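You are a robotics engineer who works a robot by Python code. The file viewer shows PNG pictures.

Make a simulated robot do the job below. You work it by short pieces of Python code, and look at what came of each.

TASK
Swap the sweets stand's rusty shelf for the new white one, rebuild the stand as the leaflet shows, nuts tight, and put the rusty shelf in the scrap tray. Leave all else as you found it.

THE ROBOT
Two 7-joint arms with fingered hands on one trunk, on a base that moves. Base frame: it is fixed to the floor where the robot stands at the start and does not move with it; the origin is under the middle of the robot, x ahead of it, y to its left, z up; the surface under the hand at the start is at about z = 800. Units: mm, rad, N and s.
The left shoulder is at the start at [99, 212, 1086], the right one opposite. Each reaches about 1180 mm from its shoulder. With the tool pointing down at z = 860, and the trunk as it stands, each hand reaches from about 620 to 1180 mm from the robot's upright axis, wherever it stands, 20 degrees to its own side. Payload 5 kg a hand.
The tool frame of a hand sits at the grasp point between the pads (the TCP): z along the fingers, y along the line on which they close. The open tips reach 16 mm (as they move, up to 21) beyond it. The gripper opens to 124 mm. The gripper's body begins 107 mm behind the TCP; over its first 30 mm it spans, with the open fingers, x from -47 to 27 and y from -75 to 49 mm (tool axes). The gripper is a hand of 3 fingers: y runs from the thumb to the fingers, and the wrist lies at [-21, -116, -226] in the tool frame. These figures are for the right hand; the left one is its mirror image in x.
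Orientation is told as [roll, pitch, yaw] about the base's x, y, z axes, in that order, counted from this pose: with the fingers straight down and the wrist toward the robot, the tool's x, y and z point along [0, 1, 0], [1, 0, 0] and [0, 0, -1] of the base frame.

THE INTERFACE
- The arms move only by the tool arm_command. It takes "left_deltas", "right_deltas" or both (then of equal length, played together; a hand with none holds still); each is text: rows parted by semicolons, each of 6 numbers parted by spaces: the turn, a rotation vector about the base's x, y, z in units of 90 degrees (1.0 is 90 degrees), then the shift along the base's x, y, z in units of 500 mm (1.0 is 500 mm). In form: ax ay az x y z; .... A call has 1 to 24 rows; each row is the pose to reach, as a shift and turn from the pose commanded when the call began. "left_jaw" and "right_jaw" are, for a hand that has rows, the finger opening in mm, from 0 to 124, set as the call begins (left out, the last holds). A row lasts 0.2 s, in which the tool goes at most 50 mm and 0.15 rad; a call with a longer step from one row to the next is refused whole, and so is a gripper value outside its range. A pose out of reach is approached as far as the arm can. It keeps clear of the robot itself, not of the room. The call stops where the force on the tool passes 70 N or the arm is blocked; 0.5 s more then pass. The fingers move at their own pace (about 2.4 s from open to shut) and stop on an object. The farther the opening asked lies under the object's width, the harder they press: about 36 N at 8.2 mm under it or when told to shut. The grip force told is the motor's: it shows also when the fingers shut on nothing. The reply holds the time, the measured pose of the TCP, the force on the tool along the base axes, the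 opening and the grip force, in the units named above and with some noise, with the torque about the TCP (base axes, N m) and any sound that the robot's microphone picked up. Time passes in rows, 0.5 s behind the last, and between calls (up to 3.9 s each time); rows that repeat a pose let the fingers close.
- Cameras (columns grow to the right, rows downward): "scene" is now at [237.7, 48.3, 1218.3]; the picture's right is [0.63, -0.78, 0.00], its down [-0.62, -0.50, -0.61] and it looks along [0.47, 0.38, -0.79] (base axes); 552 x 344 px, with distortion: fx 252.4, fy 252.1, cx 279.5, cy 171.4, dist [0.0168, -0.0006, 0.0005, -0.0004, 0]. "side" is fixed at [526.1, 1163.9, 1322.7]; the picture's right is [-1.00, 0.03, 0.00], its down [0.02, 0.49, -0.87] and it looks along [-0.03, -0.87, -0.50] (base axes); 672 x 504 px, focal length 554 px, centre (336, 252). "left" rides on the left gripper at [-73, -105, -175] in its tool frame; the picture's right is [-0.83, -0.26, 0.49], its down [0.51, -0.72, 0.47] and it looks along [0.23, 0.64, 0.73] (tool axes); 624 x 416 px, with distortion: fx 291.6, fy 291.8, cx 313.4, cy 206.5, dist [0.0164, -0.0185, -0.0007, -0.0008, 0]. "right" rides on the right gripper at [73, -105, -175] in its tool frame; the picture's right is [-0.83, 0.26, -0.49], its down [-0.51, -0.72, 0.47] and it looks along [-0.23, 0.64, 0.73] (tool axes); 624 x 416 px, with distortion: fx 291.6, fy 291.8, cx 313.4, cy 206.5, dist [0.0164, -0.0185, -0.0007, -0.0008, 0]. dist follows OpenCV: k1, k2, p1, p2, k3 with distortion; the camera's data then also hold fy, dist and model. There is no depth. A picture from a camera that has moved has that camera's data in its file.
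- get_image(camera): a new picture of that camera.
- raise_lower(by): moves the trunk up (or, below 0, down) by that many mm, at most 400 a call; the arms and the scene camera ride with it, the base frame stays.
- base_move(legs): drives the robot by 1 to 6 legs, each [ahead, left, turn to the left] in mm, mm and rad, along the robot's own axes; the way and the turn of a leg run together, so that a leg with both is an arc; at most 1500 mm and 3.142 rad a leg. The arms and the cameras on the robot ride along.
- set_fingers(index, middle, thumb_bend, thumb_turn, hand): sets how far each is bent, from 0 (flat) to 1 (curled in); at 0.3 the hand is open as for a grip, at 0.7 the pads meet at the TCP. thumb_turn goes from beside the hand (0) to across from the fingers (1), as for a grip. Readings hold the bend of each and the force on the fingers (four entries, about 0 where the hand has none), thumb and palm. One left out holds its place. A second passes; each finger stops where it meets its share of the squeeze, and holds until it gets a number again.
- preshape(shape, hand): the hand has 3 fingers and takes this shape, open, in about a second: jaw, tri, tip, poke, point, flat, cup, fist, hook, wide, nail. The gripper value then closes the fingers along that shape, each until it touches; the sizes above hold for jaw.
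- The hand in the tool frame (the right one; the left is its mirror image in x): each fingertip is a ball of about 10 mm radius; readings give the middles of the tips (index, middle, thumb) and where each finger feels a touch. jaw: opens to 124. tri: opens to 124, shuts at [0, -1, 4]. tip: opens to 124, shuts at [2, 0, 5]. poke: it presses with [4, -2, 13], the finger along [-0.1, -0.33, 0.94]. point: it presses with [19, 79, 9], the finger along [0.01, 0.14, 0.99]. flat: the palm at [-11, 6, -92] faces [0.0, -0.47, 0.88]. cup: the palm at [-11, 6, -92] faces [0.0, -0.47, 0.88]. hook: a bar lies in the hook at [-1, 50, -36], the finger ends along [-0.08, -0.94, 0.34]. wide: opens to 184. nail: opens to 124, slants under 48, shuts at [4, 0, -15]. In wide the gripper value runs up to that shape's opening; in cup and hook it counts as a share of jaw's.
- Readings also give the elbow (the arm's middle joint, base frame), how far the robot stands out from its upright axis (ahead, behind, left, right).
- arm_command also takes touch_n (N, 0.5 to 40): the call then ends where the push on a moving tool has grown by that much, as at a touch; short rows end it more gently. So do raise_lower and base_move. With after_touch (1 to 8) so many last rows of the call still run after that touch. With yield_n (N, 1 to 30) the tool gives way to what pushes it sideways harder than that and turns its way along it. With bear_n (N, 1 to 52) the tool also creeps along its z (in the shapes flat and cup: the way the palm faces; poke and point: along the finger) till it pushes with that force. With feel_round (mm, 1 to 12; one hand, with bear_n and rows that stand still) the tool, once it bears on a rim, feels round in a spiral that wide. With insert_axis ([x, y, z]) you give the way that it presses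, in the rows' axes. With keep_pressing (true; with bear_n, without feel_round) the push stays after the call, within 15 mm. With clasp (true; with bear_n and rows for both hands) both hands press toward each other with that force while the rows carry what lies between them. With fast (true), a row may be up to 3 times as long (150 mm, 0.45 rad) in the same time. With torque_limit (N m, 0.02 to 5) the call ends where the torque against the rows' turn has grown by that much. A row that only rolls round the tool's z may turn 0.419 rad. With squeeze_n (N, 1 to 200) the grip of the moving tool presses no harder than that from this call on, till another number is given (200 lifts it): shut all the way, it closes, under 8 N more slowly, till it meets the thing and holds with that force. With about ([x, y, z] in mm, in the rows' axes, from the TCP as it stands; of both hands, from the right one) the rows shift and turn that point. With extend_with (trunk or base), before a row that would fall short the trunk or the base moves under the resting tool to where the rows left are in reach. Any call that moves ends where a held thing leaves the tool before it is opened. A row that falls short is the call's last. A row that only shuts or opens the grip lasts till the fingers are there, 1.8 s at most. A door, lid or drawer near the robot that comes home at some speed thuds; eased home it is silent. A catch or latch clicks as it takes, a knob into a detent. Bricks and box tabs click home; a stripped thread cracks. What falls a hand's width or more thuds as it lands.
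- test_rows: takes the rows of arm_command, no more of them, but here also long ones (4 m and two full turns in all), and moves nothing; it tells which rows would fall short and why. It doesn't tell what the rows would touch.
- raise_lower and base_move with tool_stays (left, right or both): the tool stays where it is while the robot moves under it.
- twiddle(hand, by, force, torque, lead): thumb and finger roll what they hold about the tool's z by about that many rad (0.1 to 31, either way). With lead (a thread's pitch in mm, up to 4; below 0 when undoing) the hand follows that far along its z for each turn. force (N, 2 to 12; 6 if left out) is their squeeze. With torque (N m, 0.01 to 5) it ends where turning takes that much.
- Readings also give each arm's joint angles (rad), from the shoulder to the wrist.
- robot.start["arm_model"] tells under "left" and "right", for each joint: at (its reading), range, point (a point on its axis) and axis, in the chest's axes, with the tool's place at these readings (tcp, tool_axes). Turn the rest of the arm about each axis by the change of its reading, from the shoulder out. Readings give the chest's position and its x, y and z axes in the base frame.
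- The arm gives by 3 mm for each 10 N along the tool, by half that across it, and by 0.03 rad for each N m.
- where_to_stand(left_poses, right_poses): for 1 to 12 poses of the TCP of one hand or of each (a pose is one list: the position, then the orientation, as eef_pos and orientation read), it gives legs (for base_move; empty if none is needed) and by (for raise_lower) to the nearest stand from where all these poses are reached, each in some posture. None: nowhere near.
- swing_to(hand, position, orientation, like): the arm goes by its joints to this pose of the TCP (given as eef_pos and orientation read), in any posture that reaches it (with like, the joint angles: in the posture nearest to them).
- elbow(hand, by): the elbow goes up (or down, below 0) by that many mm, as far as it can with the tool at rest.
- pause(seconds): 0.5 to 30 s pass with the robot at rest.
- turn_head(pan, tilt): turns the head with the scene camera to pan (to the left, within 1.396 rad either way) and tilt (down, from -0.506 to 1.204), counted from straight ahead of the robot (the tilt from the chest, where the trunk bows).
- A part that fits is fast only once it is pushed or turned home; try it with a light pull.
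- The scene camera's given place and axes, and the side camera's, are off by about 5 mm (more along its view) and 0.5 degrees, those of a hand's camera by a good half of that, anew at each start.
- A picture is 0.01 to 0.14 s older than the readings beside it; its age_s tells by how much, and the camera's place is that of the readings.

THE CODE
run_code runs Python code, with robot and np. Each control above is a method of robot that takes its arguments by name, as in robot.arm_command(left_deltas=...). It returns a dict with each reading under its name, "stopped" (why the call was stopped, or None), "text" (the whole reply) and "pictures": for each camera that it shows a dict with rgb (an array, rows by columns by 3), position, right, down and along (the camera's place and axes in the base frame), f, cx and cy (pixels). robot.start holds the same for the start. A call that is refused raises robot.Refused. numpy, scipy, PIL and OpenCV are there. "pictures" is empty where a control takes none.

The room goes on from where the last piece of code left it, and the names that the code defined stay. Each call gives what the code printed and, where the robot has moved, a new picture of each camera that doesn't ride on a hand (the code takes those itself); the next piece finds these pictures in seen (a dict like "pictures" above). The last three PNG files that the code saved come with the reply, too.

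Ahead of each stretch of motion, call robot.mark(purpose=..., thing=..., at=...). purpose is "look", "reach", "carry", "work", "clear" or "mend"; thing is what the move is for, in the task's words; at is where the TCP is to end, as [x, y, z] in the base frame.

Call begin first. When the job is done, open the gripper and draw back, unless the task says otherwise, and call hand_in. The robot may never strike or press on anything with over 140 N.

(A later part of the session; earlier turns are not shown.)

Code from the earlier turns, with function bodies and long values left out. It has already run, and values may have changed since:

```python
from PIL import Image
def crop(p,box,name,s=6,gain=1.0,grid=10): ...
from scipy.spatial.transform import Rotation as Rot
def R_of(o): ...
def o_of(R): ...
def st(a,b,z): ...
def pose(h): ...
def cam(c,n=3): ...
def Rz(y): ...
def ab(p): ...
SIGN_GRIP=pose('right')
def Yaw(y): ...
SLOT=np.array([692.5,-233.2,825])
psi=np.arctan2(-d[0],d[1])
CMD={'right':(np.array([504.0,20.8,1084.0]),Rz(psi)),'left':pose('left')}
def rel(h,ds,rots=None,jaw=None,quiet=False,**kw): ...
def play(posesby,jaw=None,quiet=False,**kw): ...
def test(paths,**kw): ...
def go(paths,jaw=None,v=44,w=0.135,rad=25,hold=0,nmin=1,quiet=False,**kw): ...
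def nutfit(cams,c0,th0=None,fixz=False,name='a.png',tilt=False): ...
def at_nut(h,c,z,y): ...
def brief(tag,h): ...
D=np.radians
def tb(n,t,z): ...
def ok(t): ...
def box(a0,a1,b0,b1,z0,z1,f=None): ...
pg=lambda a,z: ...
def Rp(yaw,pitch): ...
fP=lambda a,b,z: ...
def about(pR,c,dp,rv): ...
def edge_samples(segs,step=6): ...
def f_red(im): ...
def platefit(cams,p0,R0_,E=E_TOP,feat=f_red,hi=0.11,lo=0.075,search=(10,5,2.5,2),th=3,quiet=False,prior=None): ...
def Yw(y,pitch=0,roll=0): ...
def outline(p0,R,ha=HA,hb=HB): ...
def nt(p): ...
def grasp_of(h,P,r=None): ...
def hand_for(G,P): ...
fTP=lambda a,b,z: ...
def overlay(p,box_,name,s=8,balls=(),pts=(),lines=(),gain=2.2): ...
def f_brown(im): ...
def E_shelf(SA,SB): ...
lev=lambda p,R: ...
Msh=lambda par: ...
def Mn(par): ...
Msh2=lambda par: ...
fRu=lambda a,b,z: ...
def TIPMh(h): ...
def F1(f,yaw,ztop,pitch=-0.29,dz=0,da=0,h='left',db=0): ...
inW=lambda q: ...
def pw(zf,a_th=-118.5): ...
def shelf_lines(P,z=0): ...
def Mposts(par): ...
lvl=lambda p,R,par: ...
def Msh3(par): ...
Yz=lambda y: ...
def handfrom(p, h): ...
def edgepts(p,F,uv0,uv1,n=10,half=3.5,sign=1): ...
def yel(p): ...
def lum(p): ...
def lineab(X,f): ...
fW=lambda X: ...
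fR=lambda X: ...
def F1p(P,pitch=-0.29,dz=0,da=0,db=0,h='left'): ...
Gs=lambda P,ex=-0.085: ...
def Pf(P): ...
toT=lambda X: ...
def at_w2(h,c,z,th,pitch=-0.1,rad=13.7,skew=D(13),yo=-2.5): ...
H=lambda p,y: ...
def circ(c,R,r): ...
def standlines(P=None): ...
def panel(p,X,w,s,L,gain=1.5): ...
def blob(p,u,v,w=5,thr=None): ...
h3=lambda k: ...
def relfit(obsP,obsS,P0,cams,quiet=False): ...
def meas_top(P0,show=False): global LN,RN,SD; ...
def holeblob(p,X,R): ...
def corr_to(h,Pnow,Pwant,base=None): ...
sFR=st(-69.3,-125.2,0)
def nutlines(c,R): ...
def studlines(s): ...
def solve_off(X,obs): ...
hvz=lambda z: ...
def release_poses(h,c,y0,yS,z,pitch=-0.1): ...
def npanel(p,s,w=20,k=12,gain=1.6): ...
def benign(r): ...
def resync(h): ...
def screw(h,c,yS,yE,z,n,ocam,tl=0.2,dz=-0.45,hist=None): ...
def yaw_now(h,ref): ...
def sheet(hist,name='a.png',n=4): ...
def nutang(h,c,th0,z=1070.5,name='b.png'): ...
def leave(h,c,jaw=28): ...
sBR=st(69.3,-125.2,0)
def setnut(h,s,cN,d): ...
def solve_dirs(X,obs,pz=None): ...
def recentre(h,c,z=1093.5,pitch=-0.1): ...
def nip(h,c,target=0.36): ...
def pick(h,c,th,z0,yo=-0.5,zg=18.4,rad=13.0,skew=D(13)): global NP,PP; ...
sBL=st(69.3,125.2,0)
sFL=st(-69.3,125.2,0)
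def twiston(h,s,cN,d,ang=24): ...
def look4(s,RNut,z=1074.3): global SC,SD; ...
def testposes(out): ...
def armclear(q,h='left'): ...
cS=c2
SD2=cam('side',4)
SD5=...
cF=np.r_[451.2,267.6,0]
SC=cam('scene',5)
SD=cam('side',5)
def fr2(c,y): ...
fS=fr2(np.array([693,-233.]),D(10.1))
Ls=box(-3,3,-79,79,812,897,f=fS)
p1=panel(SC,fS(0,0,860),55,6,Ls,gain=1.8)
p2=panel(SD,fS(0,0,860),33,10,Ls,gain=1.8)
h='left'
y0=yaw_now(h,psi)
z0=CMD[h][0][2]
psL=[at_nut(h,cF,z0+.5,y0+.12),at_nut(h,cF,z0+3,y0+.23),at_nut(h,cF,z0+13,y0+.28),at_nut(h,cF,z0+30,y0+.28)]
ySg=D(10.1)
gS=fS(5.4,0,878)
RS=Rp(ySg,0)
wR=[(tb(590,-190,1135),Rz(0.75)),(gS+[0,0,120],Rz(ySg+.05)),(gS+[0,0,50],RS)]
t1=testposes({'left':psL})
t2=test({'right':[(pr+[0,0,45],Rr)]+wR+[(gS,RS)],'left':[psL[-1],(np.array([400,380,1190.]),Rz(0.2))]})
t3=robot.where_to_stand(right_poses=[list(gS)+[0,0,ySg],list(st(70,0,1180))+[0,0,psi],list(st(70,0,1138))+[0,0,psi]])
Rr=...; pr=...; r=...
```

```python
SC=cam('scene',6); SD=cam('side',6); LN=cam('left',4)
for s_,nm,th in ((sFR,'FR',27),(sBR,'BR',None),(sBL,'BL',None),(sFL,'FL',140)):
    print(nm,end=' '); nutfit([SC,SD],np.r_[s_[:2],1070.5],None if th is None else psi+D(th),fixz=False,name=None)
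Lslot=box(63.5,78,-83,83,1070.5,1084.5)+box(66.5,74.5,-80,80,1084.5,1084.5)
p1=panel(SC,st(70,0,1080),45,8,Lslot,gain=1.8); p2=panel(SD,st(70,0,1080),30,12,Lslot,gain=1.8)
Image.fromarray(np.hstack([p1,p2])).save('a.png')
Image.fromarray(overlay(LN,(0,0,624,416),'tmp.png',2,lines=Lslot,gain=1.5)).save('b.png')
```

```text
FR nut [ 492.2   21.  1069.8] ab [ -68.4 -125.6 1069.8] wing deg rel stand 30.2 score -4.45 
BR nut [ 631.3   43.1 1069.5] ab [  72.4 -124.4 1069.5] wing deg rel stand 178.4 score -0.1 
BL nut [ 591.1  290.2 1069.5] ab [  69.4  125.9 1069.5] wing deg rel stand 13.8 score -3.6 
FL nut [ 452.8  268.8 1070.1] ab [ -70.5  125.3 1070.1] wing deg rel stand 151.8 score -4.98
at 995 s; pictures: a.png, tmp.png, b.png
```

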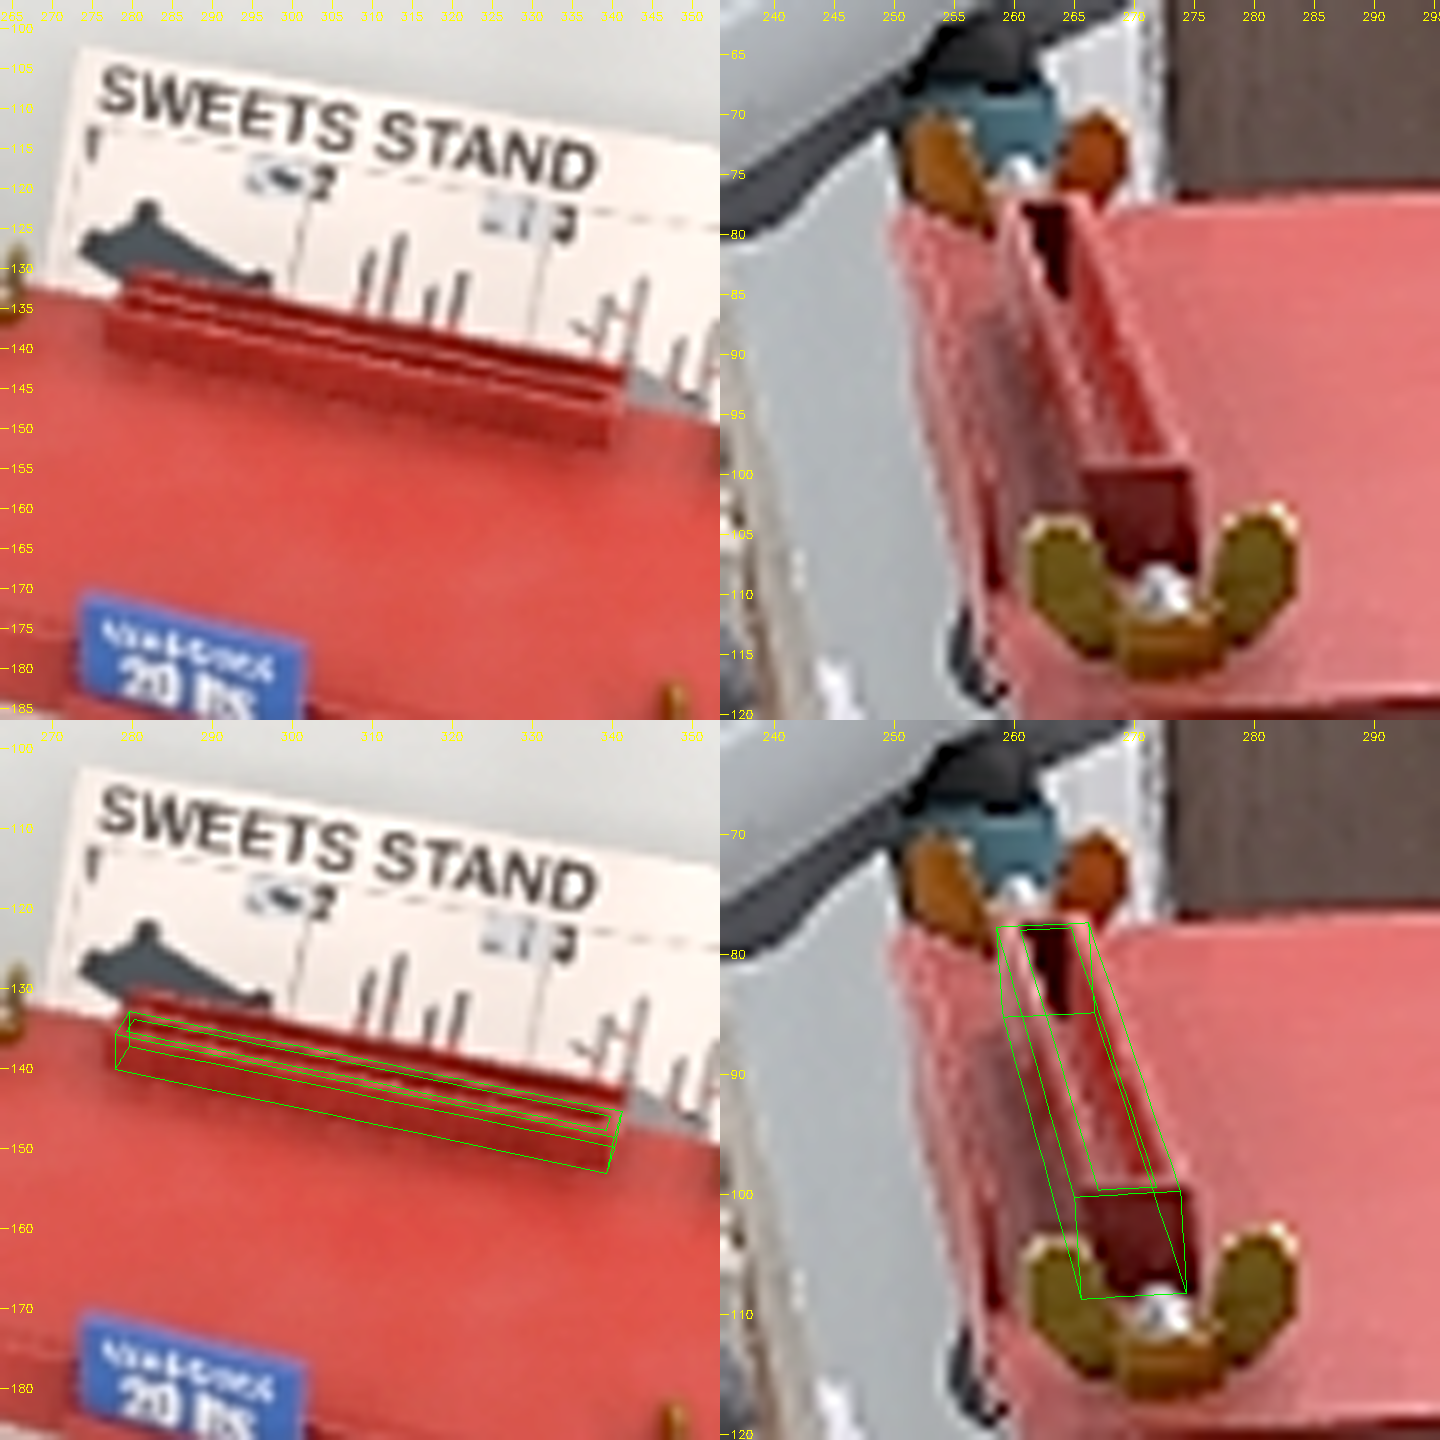

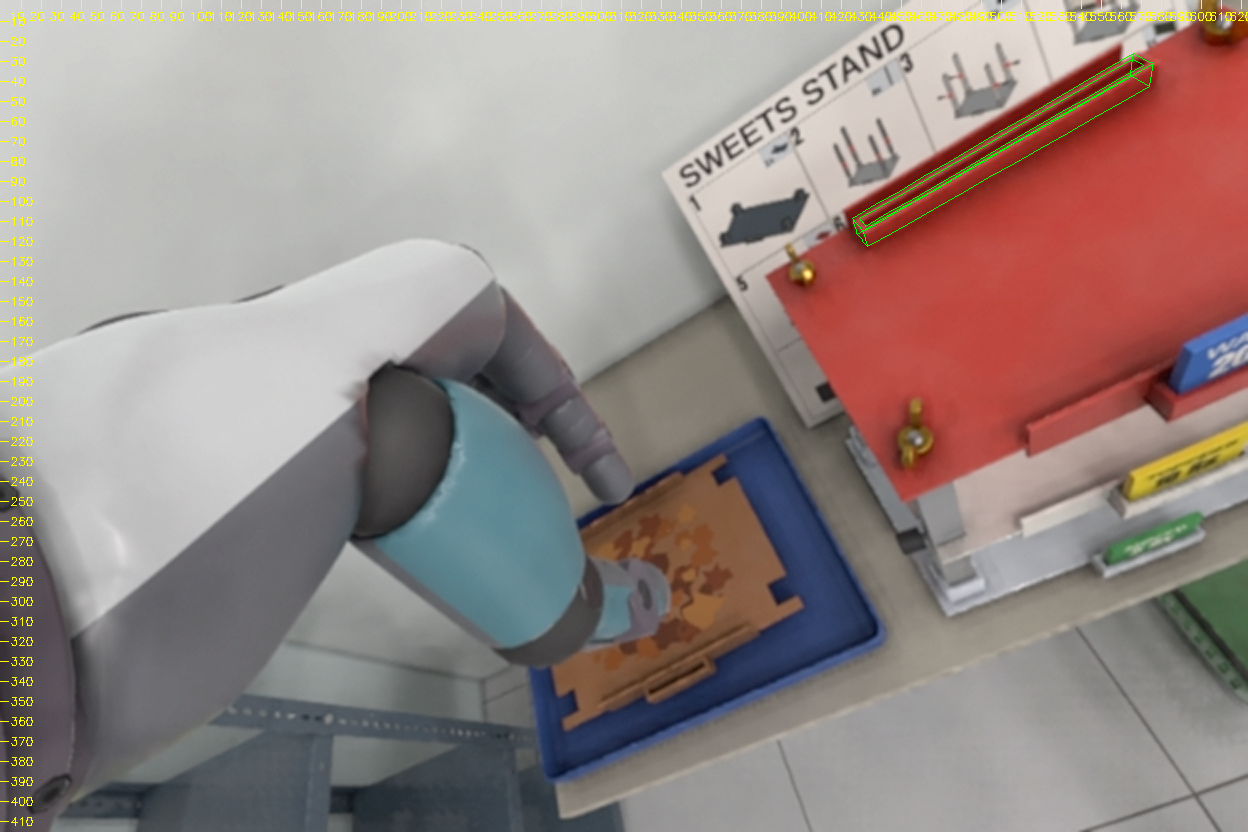

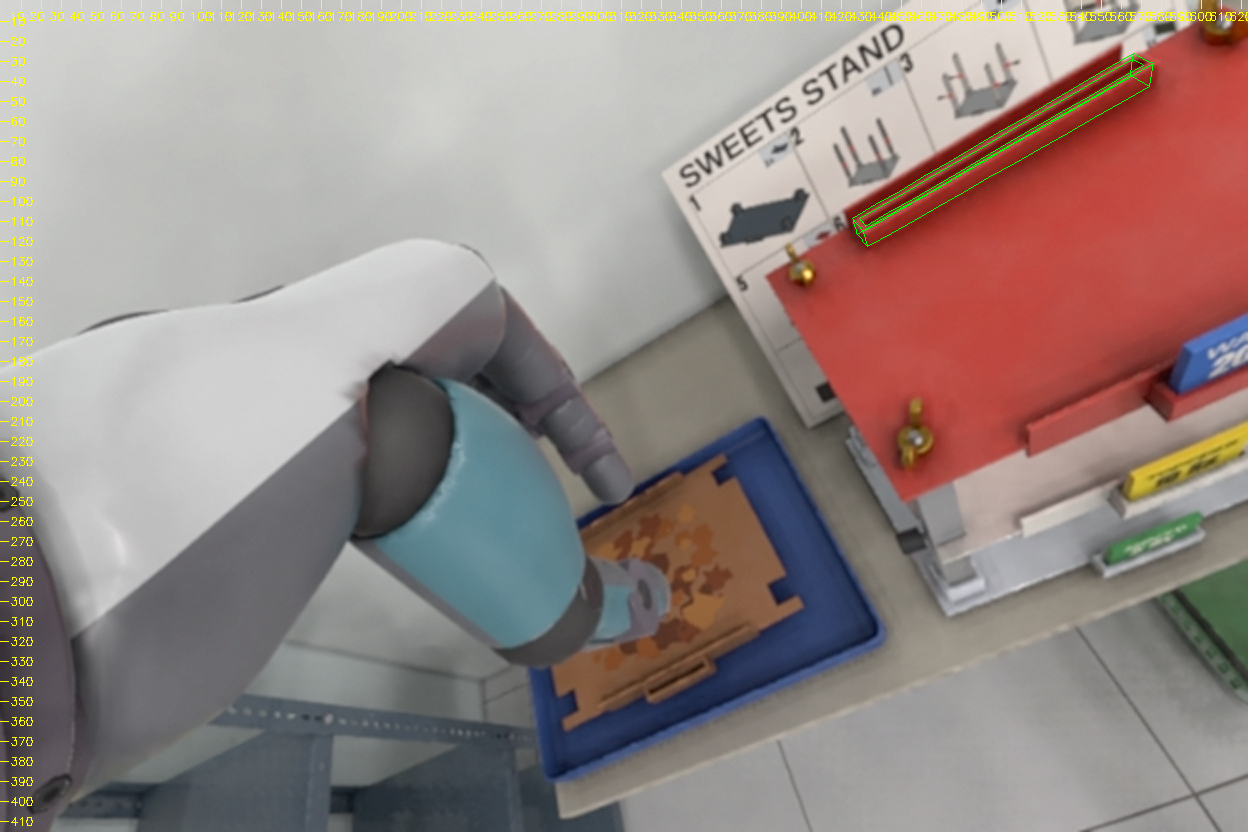

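```python
nutfit([LN],np.r_[sFL[:2],1070.5],psi+D(140),fixz=True,name='a.png')
nutfit([LN],np.r_[sBL[:2],1070.5],psi+D(14),fixz=True,name=None)
nutfit([SD],np.r_[sFL[:2],1070.5],psi+D(140),fixz=True,name=None)
nutfit([SD5],np.r_[sFL[:2],1070.5],psi+D(140),fixz=True,name=None)
b=np.hstack([npanel(SD2,cS,w=18,k=12),npanel(SD5,cS,w=18,k=12),npanel(SD,cS,w=18,k=12)])
Image.fromarray(b).save('b.png')
RN=cam('right',5)
def signbox(c,yaw,lean,roll=0):
    R=Yaw(yaw)@Rot.from_rotvec([roll,lean,0]).as_matrix()
    return box(-3,3,-79,79,0,85,f=lambda a,b,z: np.array(c)+R@np.array([a,b,z]))
Ls2=signbox([692.5,-233.2,812.5],D(10.1),D(5))
i1=crop(RN,(170,220,350,365),'tmp.png',5,1.6); i2=overlay(RN,(170,220,350,365),'tmp.png',5,lines=Ls2,gain=1.6)
Image.fromarray(np.hstack([i1,i2])).save('c.png'); Image.open('a.png').save('a2.png'); Image.open('b.png').save('b2.png')
```

```text
nut [ 451.7  267.4 1070.5] ab [ -71.9  124.1 1070.5] wing deg rel stand 145.1 score -3.29 
nut [ 589.2  288.1 1070.5] ab [  67.2  124.1 1070.5] wing deg rel stand 177.2 score -1.34 
nut [ 453.7  271.6 1070.5] ab [ -69.3  127.9 1070.5] wing deg rel stand 138.1 score -3.36 
nut [ 452.8  272.5 1070.5] ab [ -70.   129.  1070.5] wing deg rel stand 135.8 score -3.82
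at 995 s; pictures: c.png, a2.png, b2.png
```

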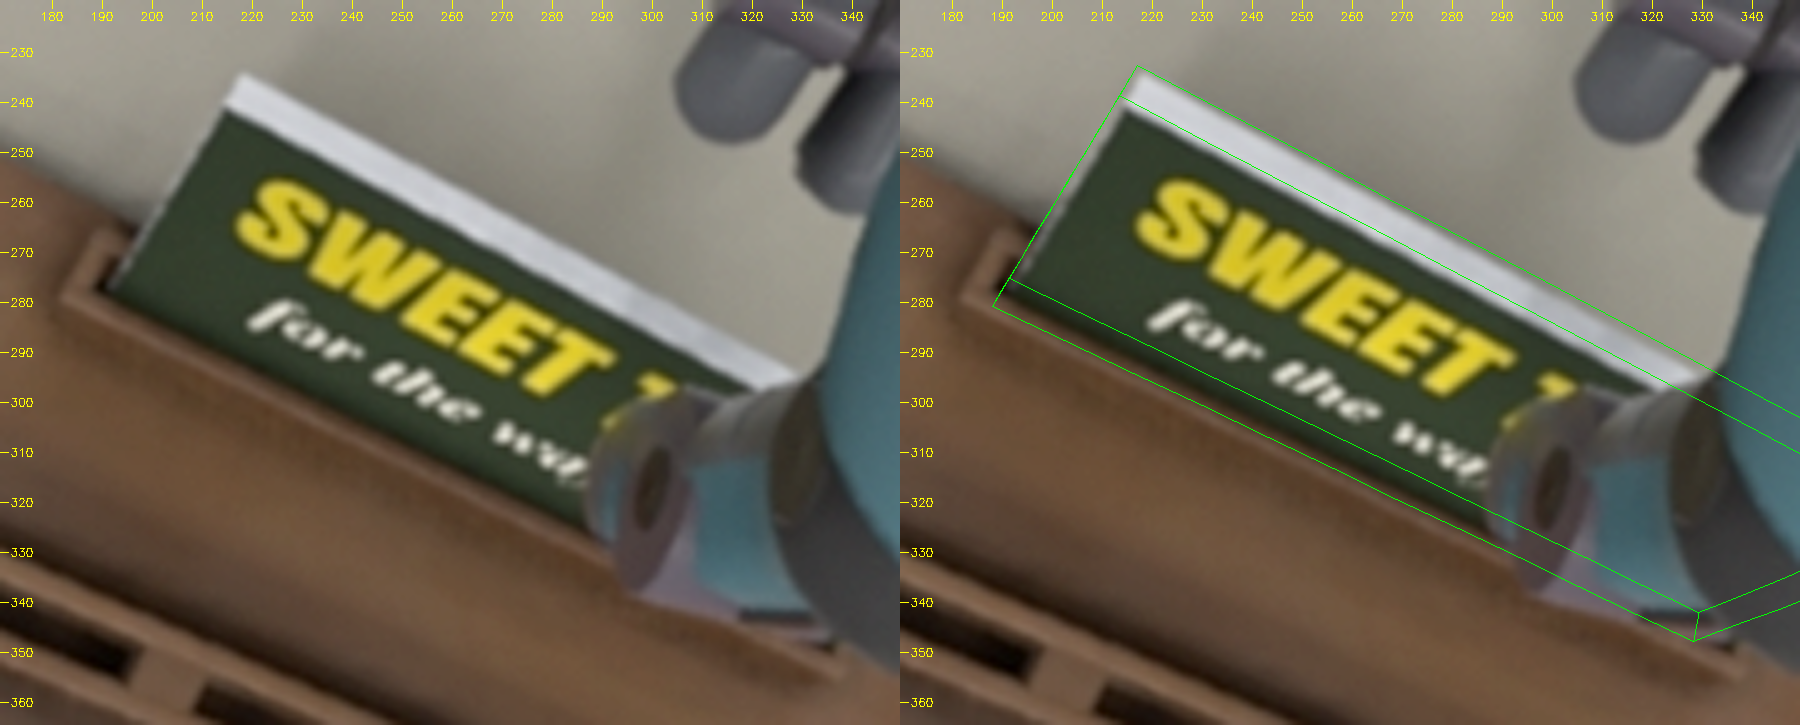

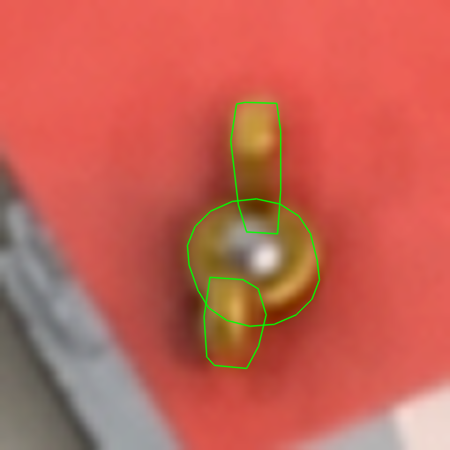

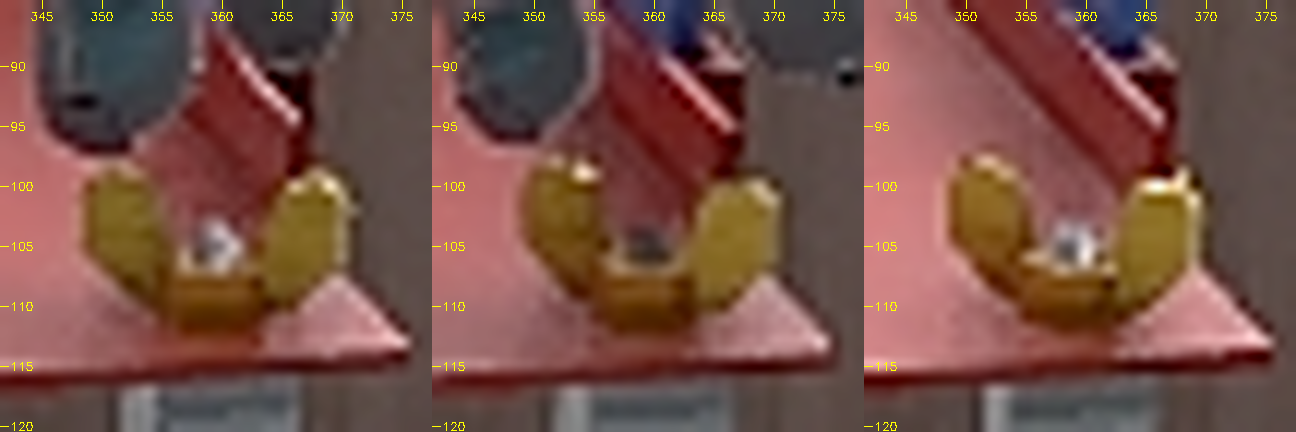

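```python
h='right'
gS=np.array([697.6,-233.6,878.]); RG=R_of([0,0.035,0.145]); upS=Yaw(D(10.1))@np.array([np.sin(D(4)),0,np.cos(D(4))])
P={h:[(gS+upS*25,RG),(gS,RG)]}
if ok(test(P)):
    r=go(P,jaw={h:24},v=25,hold=1,touch_n=4) if False else go(P,jaw={h:24},v=22,hold=1)
    if not r['stopped'] and np.linalg.norm(r['right_force'])<2.5:
        r=rel(h,[[0,0,0]]*2,jaw=0,squeeze_n=16); print(r['right_finger forces'],r['right_fingertips'],r.get('right_touch'))
        RS0=cam('right',5); SD=cam('side',4); SC=cam('scene',4)
        Ls2=signbox([692.7,-234.2,812.5],D(10.1),D(4))
        i1=crop(RS0,(150,160,380,365),'tmp.png',4,1.6); i2=overlay(RS0,(150,160,380,365),'tmp.png',4,lines=Ls2,gain=1.6)
        Image.fromarray(np.hstack([i1,i2])).save('c.png')
```

```text
['every row is in reach']
t 997.1 stopped: None
right pos [696.7, -233.1, 876.4] ori [0.003, 0.047, 0.145] err [-0.9  0.5 -1.6] [ 0.001  0.012 -0.   ] F [-0.7, -0.3, 1.0] M [-0.01, 0.0, -0.01] w 24.5 gf 0.0 q [2.066, 0.784, -2.126, 1.751, 0.915, -0.773, 1.251]
t 998.8 stopped: None
right pos [696.7, -233.1, 876.2] ori [0.005, 0.047, 0.146] err [-0.9  0.5 -1.8] [0.003 0.013 0.001] F [-0.1, 0.3, 0.2] M [-0.06, 0.02, 0.05] w 1.7 gf 16.2 q [2.065, 0.784, -2.126, 1.751, 0.915, -0.773, 1.251]
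[7.6, 6.5, 0.1, 0.1, 14.0, 0.0] [[9.6, 9.4, 3.8], [-16.7, 9.8, 4.3], [-0.3, -11.6, 2.6]] [[9.5, 1.8, 4.0], [-16.0, 1.9, 4.8], [1.7, -3.6, 4.1]]
at 999 s; pictures: scene, side, tmp.png, c.png
```

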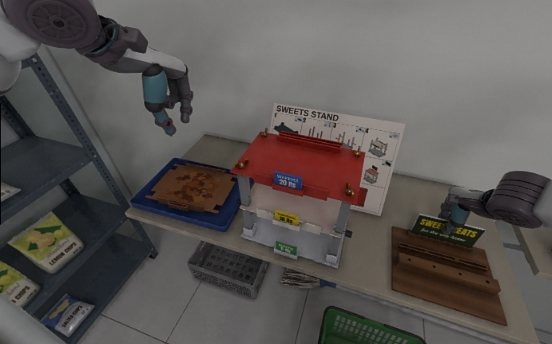

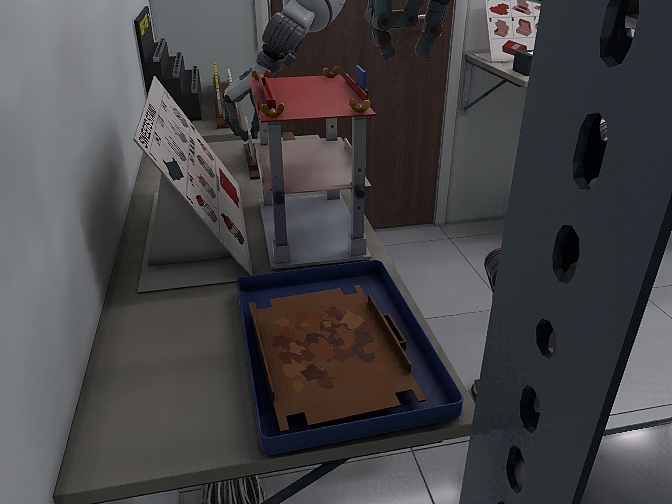

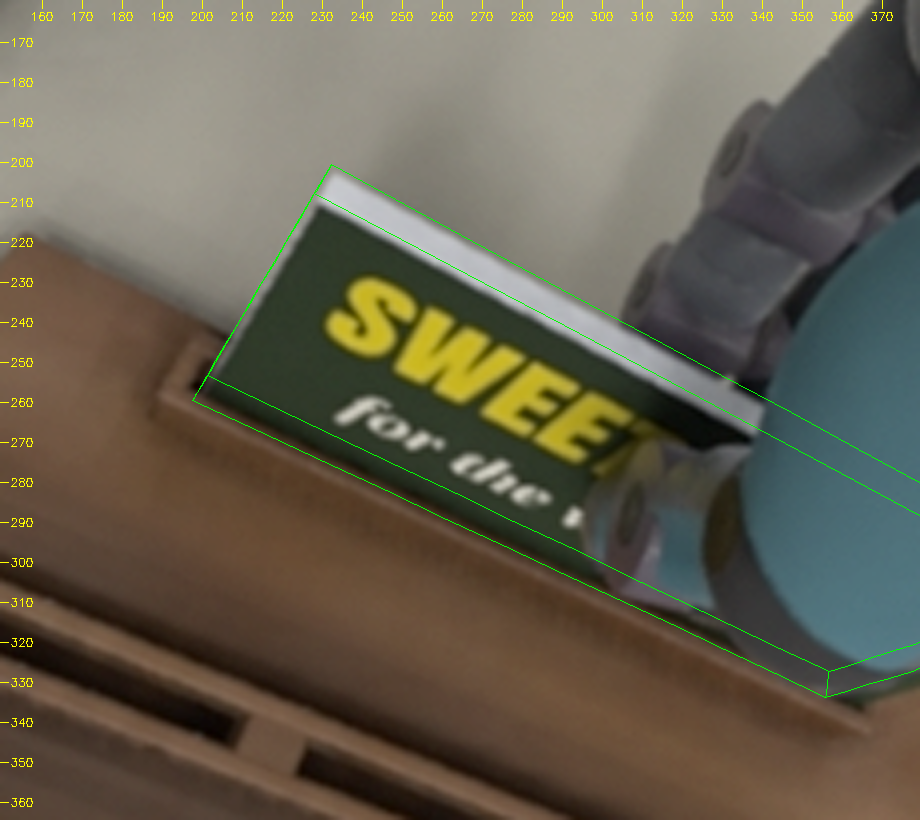

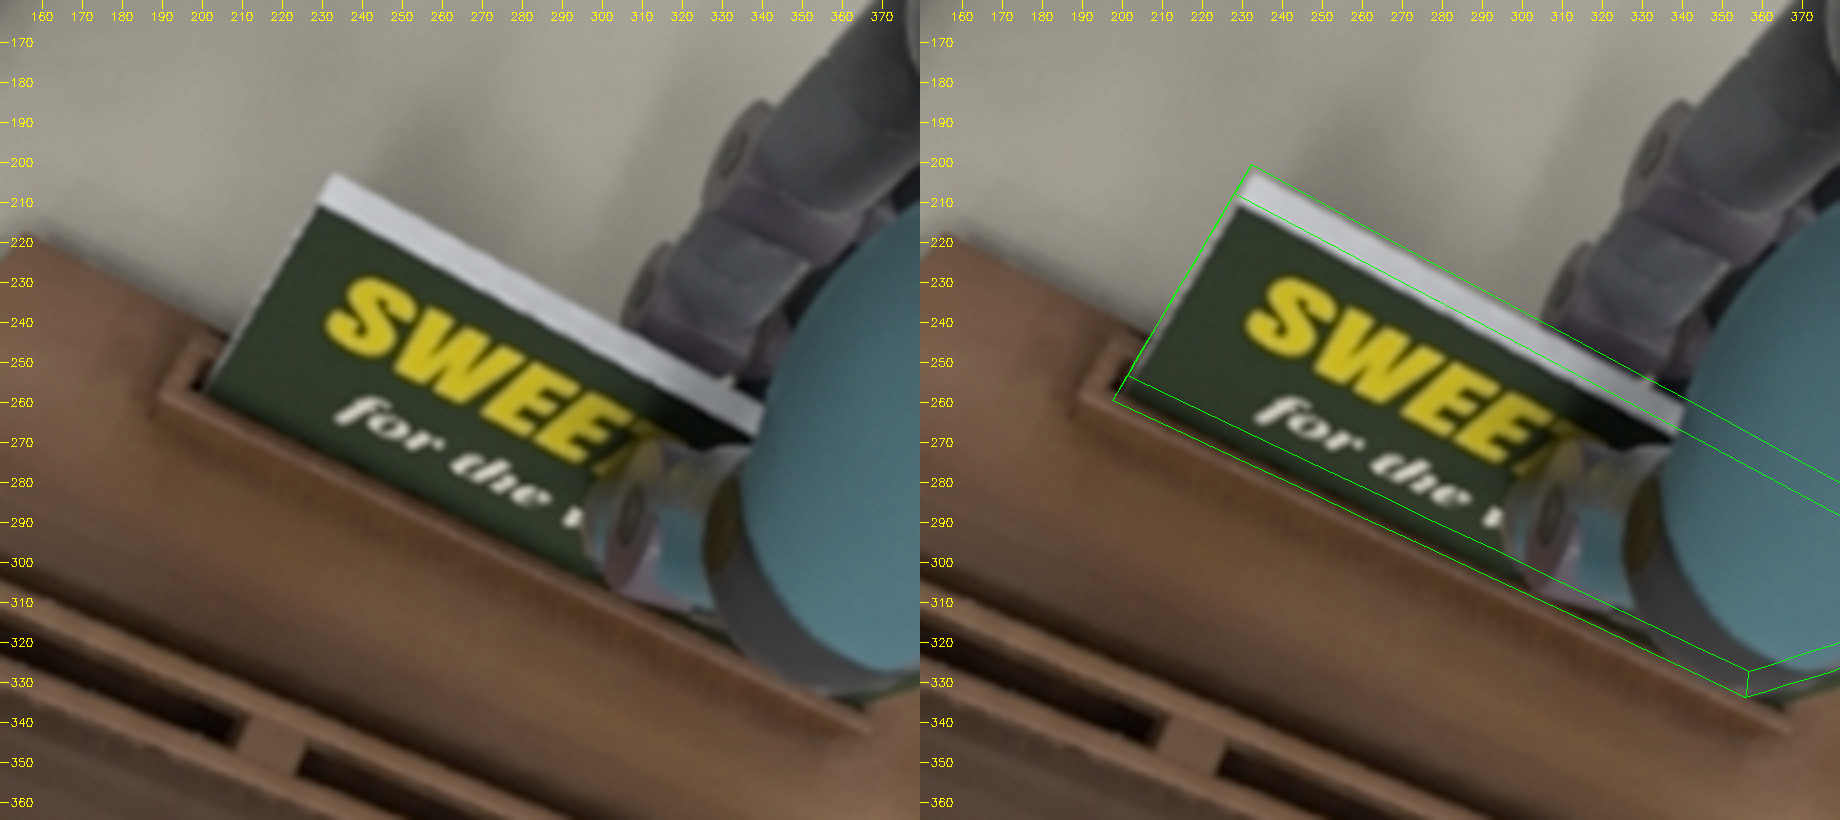

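```python
Ps0=(np.array([692.4,-234.4,812.]),Yaw(D(10.1))@Rot.from_rotvec([0,D(3.4),0]).as_matrix())
GS=grasp_of('right',Ps0); print(GS[0])
Pslot=lambda z,da=0,db=0:(st(70.4+da,db,z),Yaw(psi))
p0,R0=CMD[h]
W=[(p0+upS*35,R0),hand_for(GS,(tb(640,-335,1010),Yaw(psi))),hand_for(GS,(tb(632,-215,1125),Yaw(psi))),hand_for(GS,(st(70.4,-15,1125),Yaw(psi))),hand_for(GS,Pslot(1099))]
print(W[-1][0],o_of(W[-1][1]))
if ok(test({h:W})):
    robot.mark(purpose='carry',thing='sign',at=[float(x) for x in hand_for(GS,Pslot(1072))[0].round(1)])
    r=rel(h,[list(upS*d) for d in (4,11,21)],quiet=True); brief('out',h)
    if not r['stopped'] and np.linalg.norm(r['right_force'])<3:
        r=go({h:W},rad=40,hold=1)
        RS1=cam('right',5); SD=cam('side',5); SC=cam('scene',5); LN=cam('left',5)
        def signL(P): return box(-3,3,-79,79,0,85,f=lambda a,b,z:P[0]+P[1]@np.array([a,b,z]))
        def heldP(): p,R=pose('right'); return (p+R@GS[0],R@GS[1])
        L=signL(heldP())+Lslot
        i1=crop(RS1,(150,160,380,365),'tmp.png',4,1.6); i2=overlay(RS1,(150,160,380,365),'tmp.png',4,lines=L,gain=1.6)
        a_=np.hstack([panel(SD,st(70,0,1115),45,8,L,gain=1.6),panel(SC,st(70,0,1115),45,8,L,gain=1.6)])
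        Image.fromarray(np.hstack([i1,i2])).save('c.png'); Image.fromarray(a_).save('a.png')
        print(ab(heldP()[0]),Rot.from_matrix(Yaw(-psi)@heldP()[1]).as_euler('xyz',degrees=True))
```

```text
[-0.98227692 -1.42218235 64.33375886]
[ 611.37634458  166.49476673 1163.35158287] [ 0.00679556 -0.01231404  0.11915308]
['every row is in reach']
out t 999.9 stop None z 898.4 err [ 0.3 -0.6 -0.5] F [0.0, -0.1, -0.7] Mz -0.01 w 1.7 touch [[9.5, 2.0, 3.9], [-16.6, 2.2, 5.2], [1.0, -3.8, 4.1]] ff [ 9.1  5.9 14.8] []
t 1003.8 stopped: None
right pos [610.9, 168.0, 1163.0] ori [0.013, -0.002, 0.118] err [-0.5  1.5 -0.4] [ 0.005  0.011 -0.001] F [-0.3, 0.3, 0.3] M [0.03, -0.06, 0.03] w 1.7 gf 16.4 q [2.393, 0.148, -1.869, 1.677, 1.316, -1.222, 1.55]
[  69.5    2.  1098.7] [ 0.37321571  0.57991571 -0.06163371]
at 1004 s; pictures: scene, side, tmp.png, c.png, a.png
```

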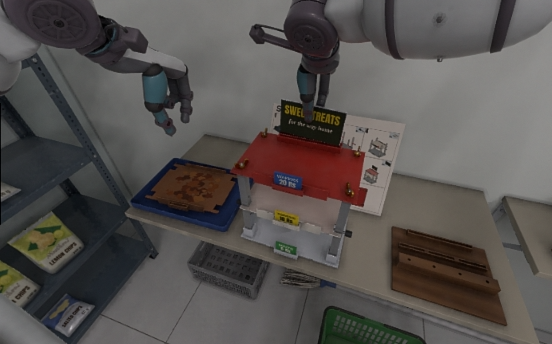

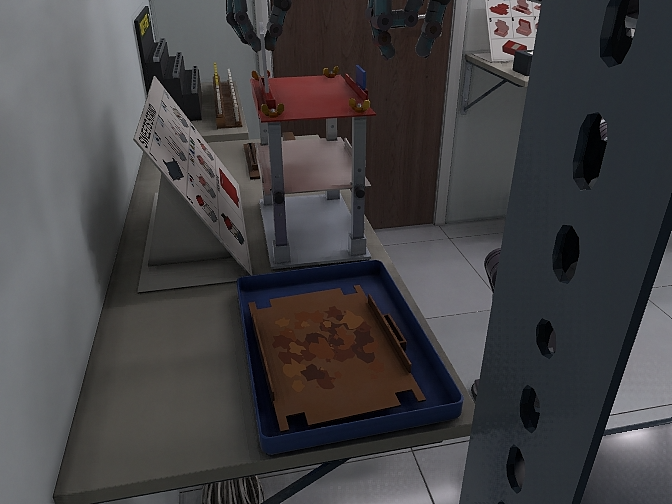

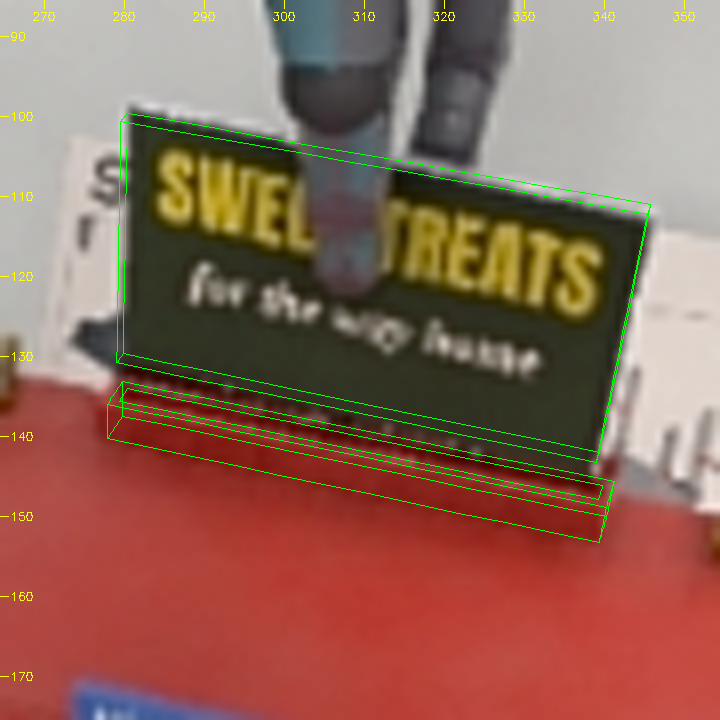

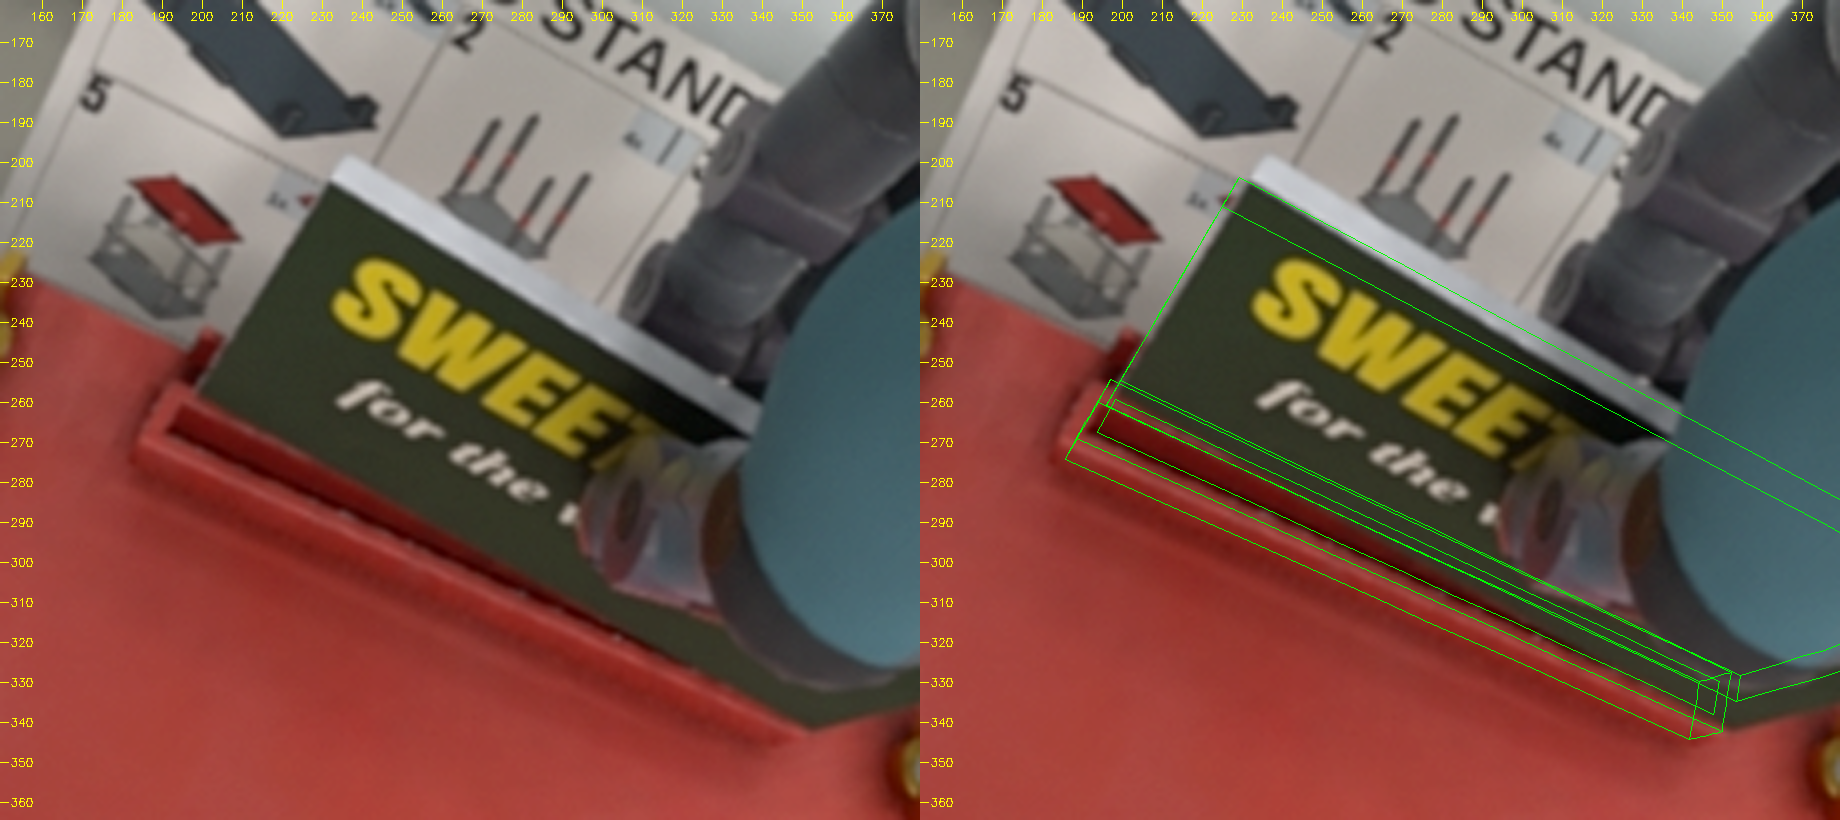

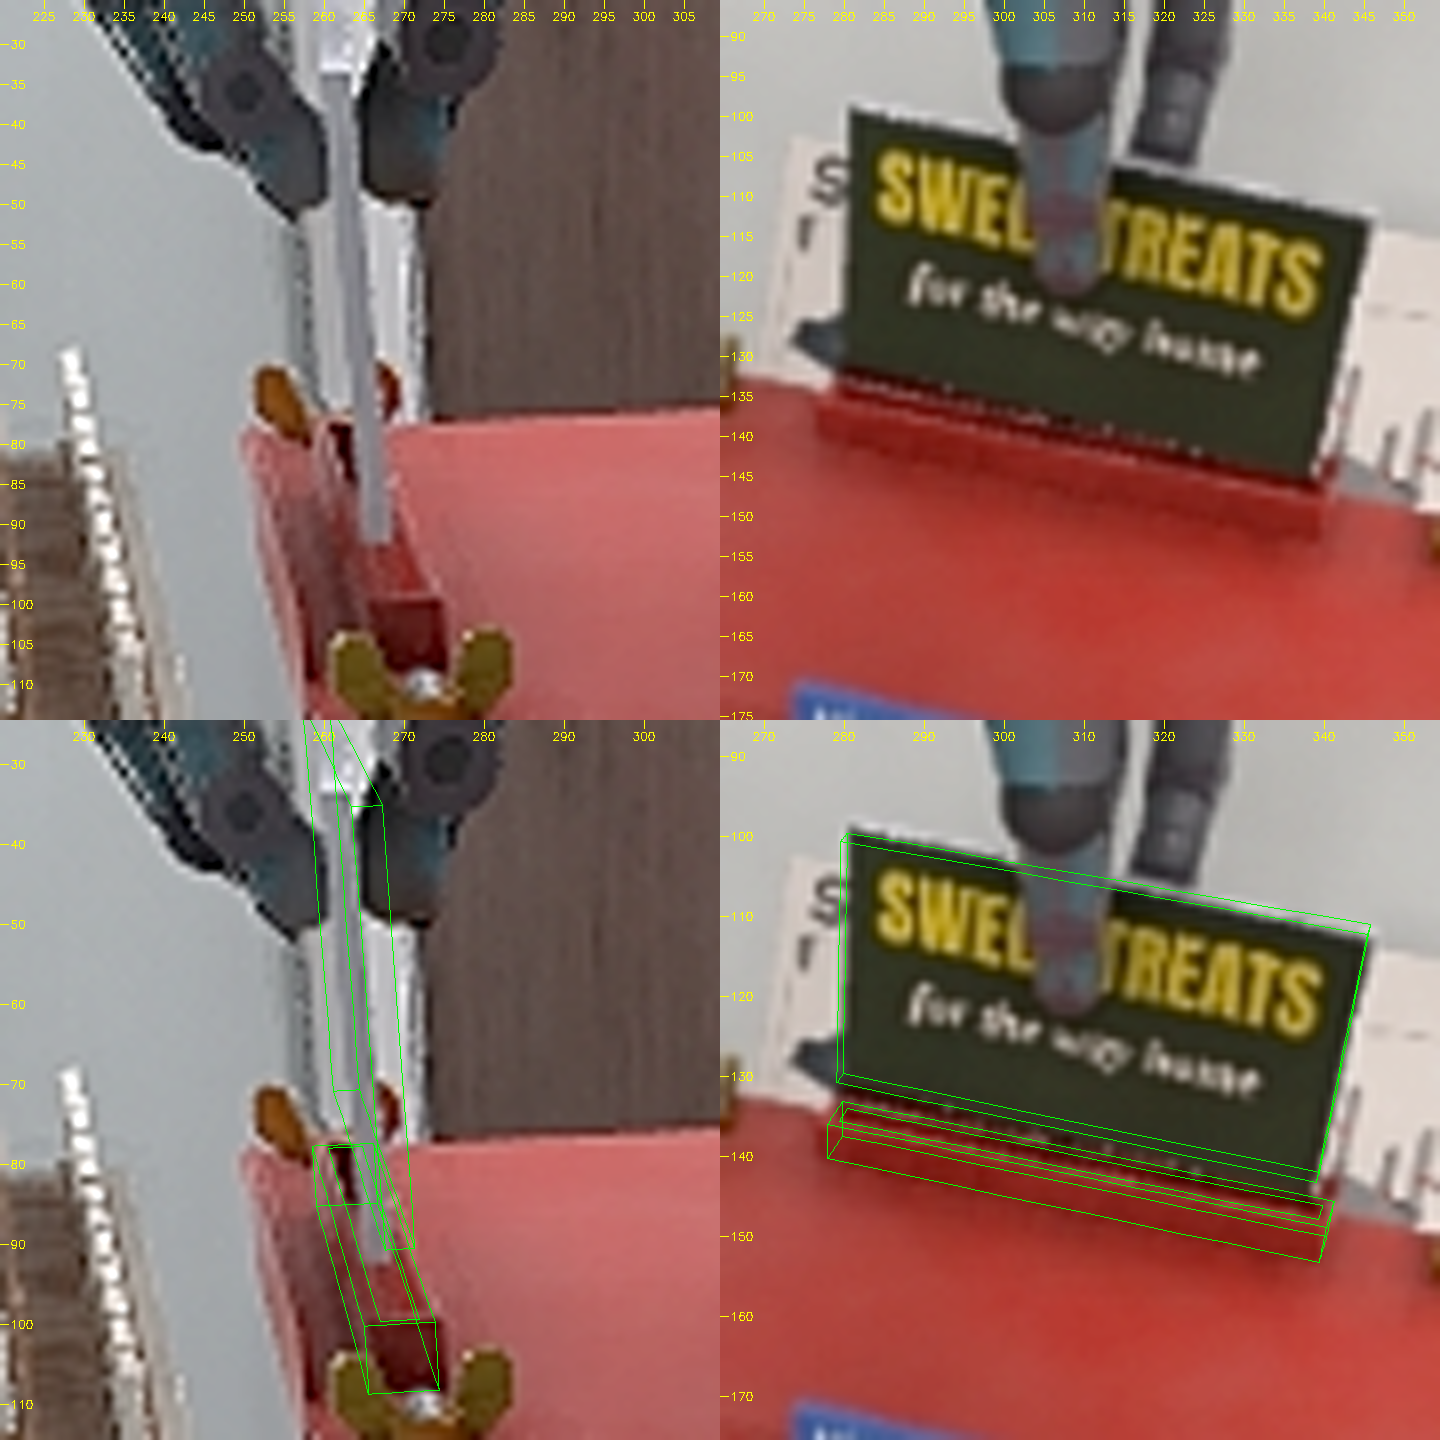

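```python
i1=crop(RS1,(178,240,228,290),'tmp.png',16,2.0,grid=5); i2=crop(RS1,(315,310,365,360),'tmp.png',16,2.0,grid=5)
Image.fromarray(np.hstack([i1,i2])).save('a1.png')
i1=crop(LN,(410,0,600,135),'tmp.png',8,1.8,grid=5); Image.fromarray(i1).save('a2.png')
i1=crop(SD,(252,70,282,112),'tmp.png',22,1.8,grid=2); i2=crop(SD,(248,8,278,50),'tmp.png',22,1.3,grid=2)
Image.fromarray(np.hstack([i1,i2])).save('a3.png')
```

```text
at 1004 s; pictures: a2.png, tmp.png, a3.png
```

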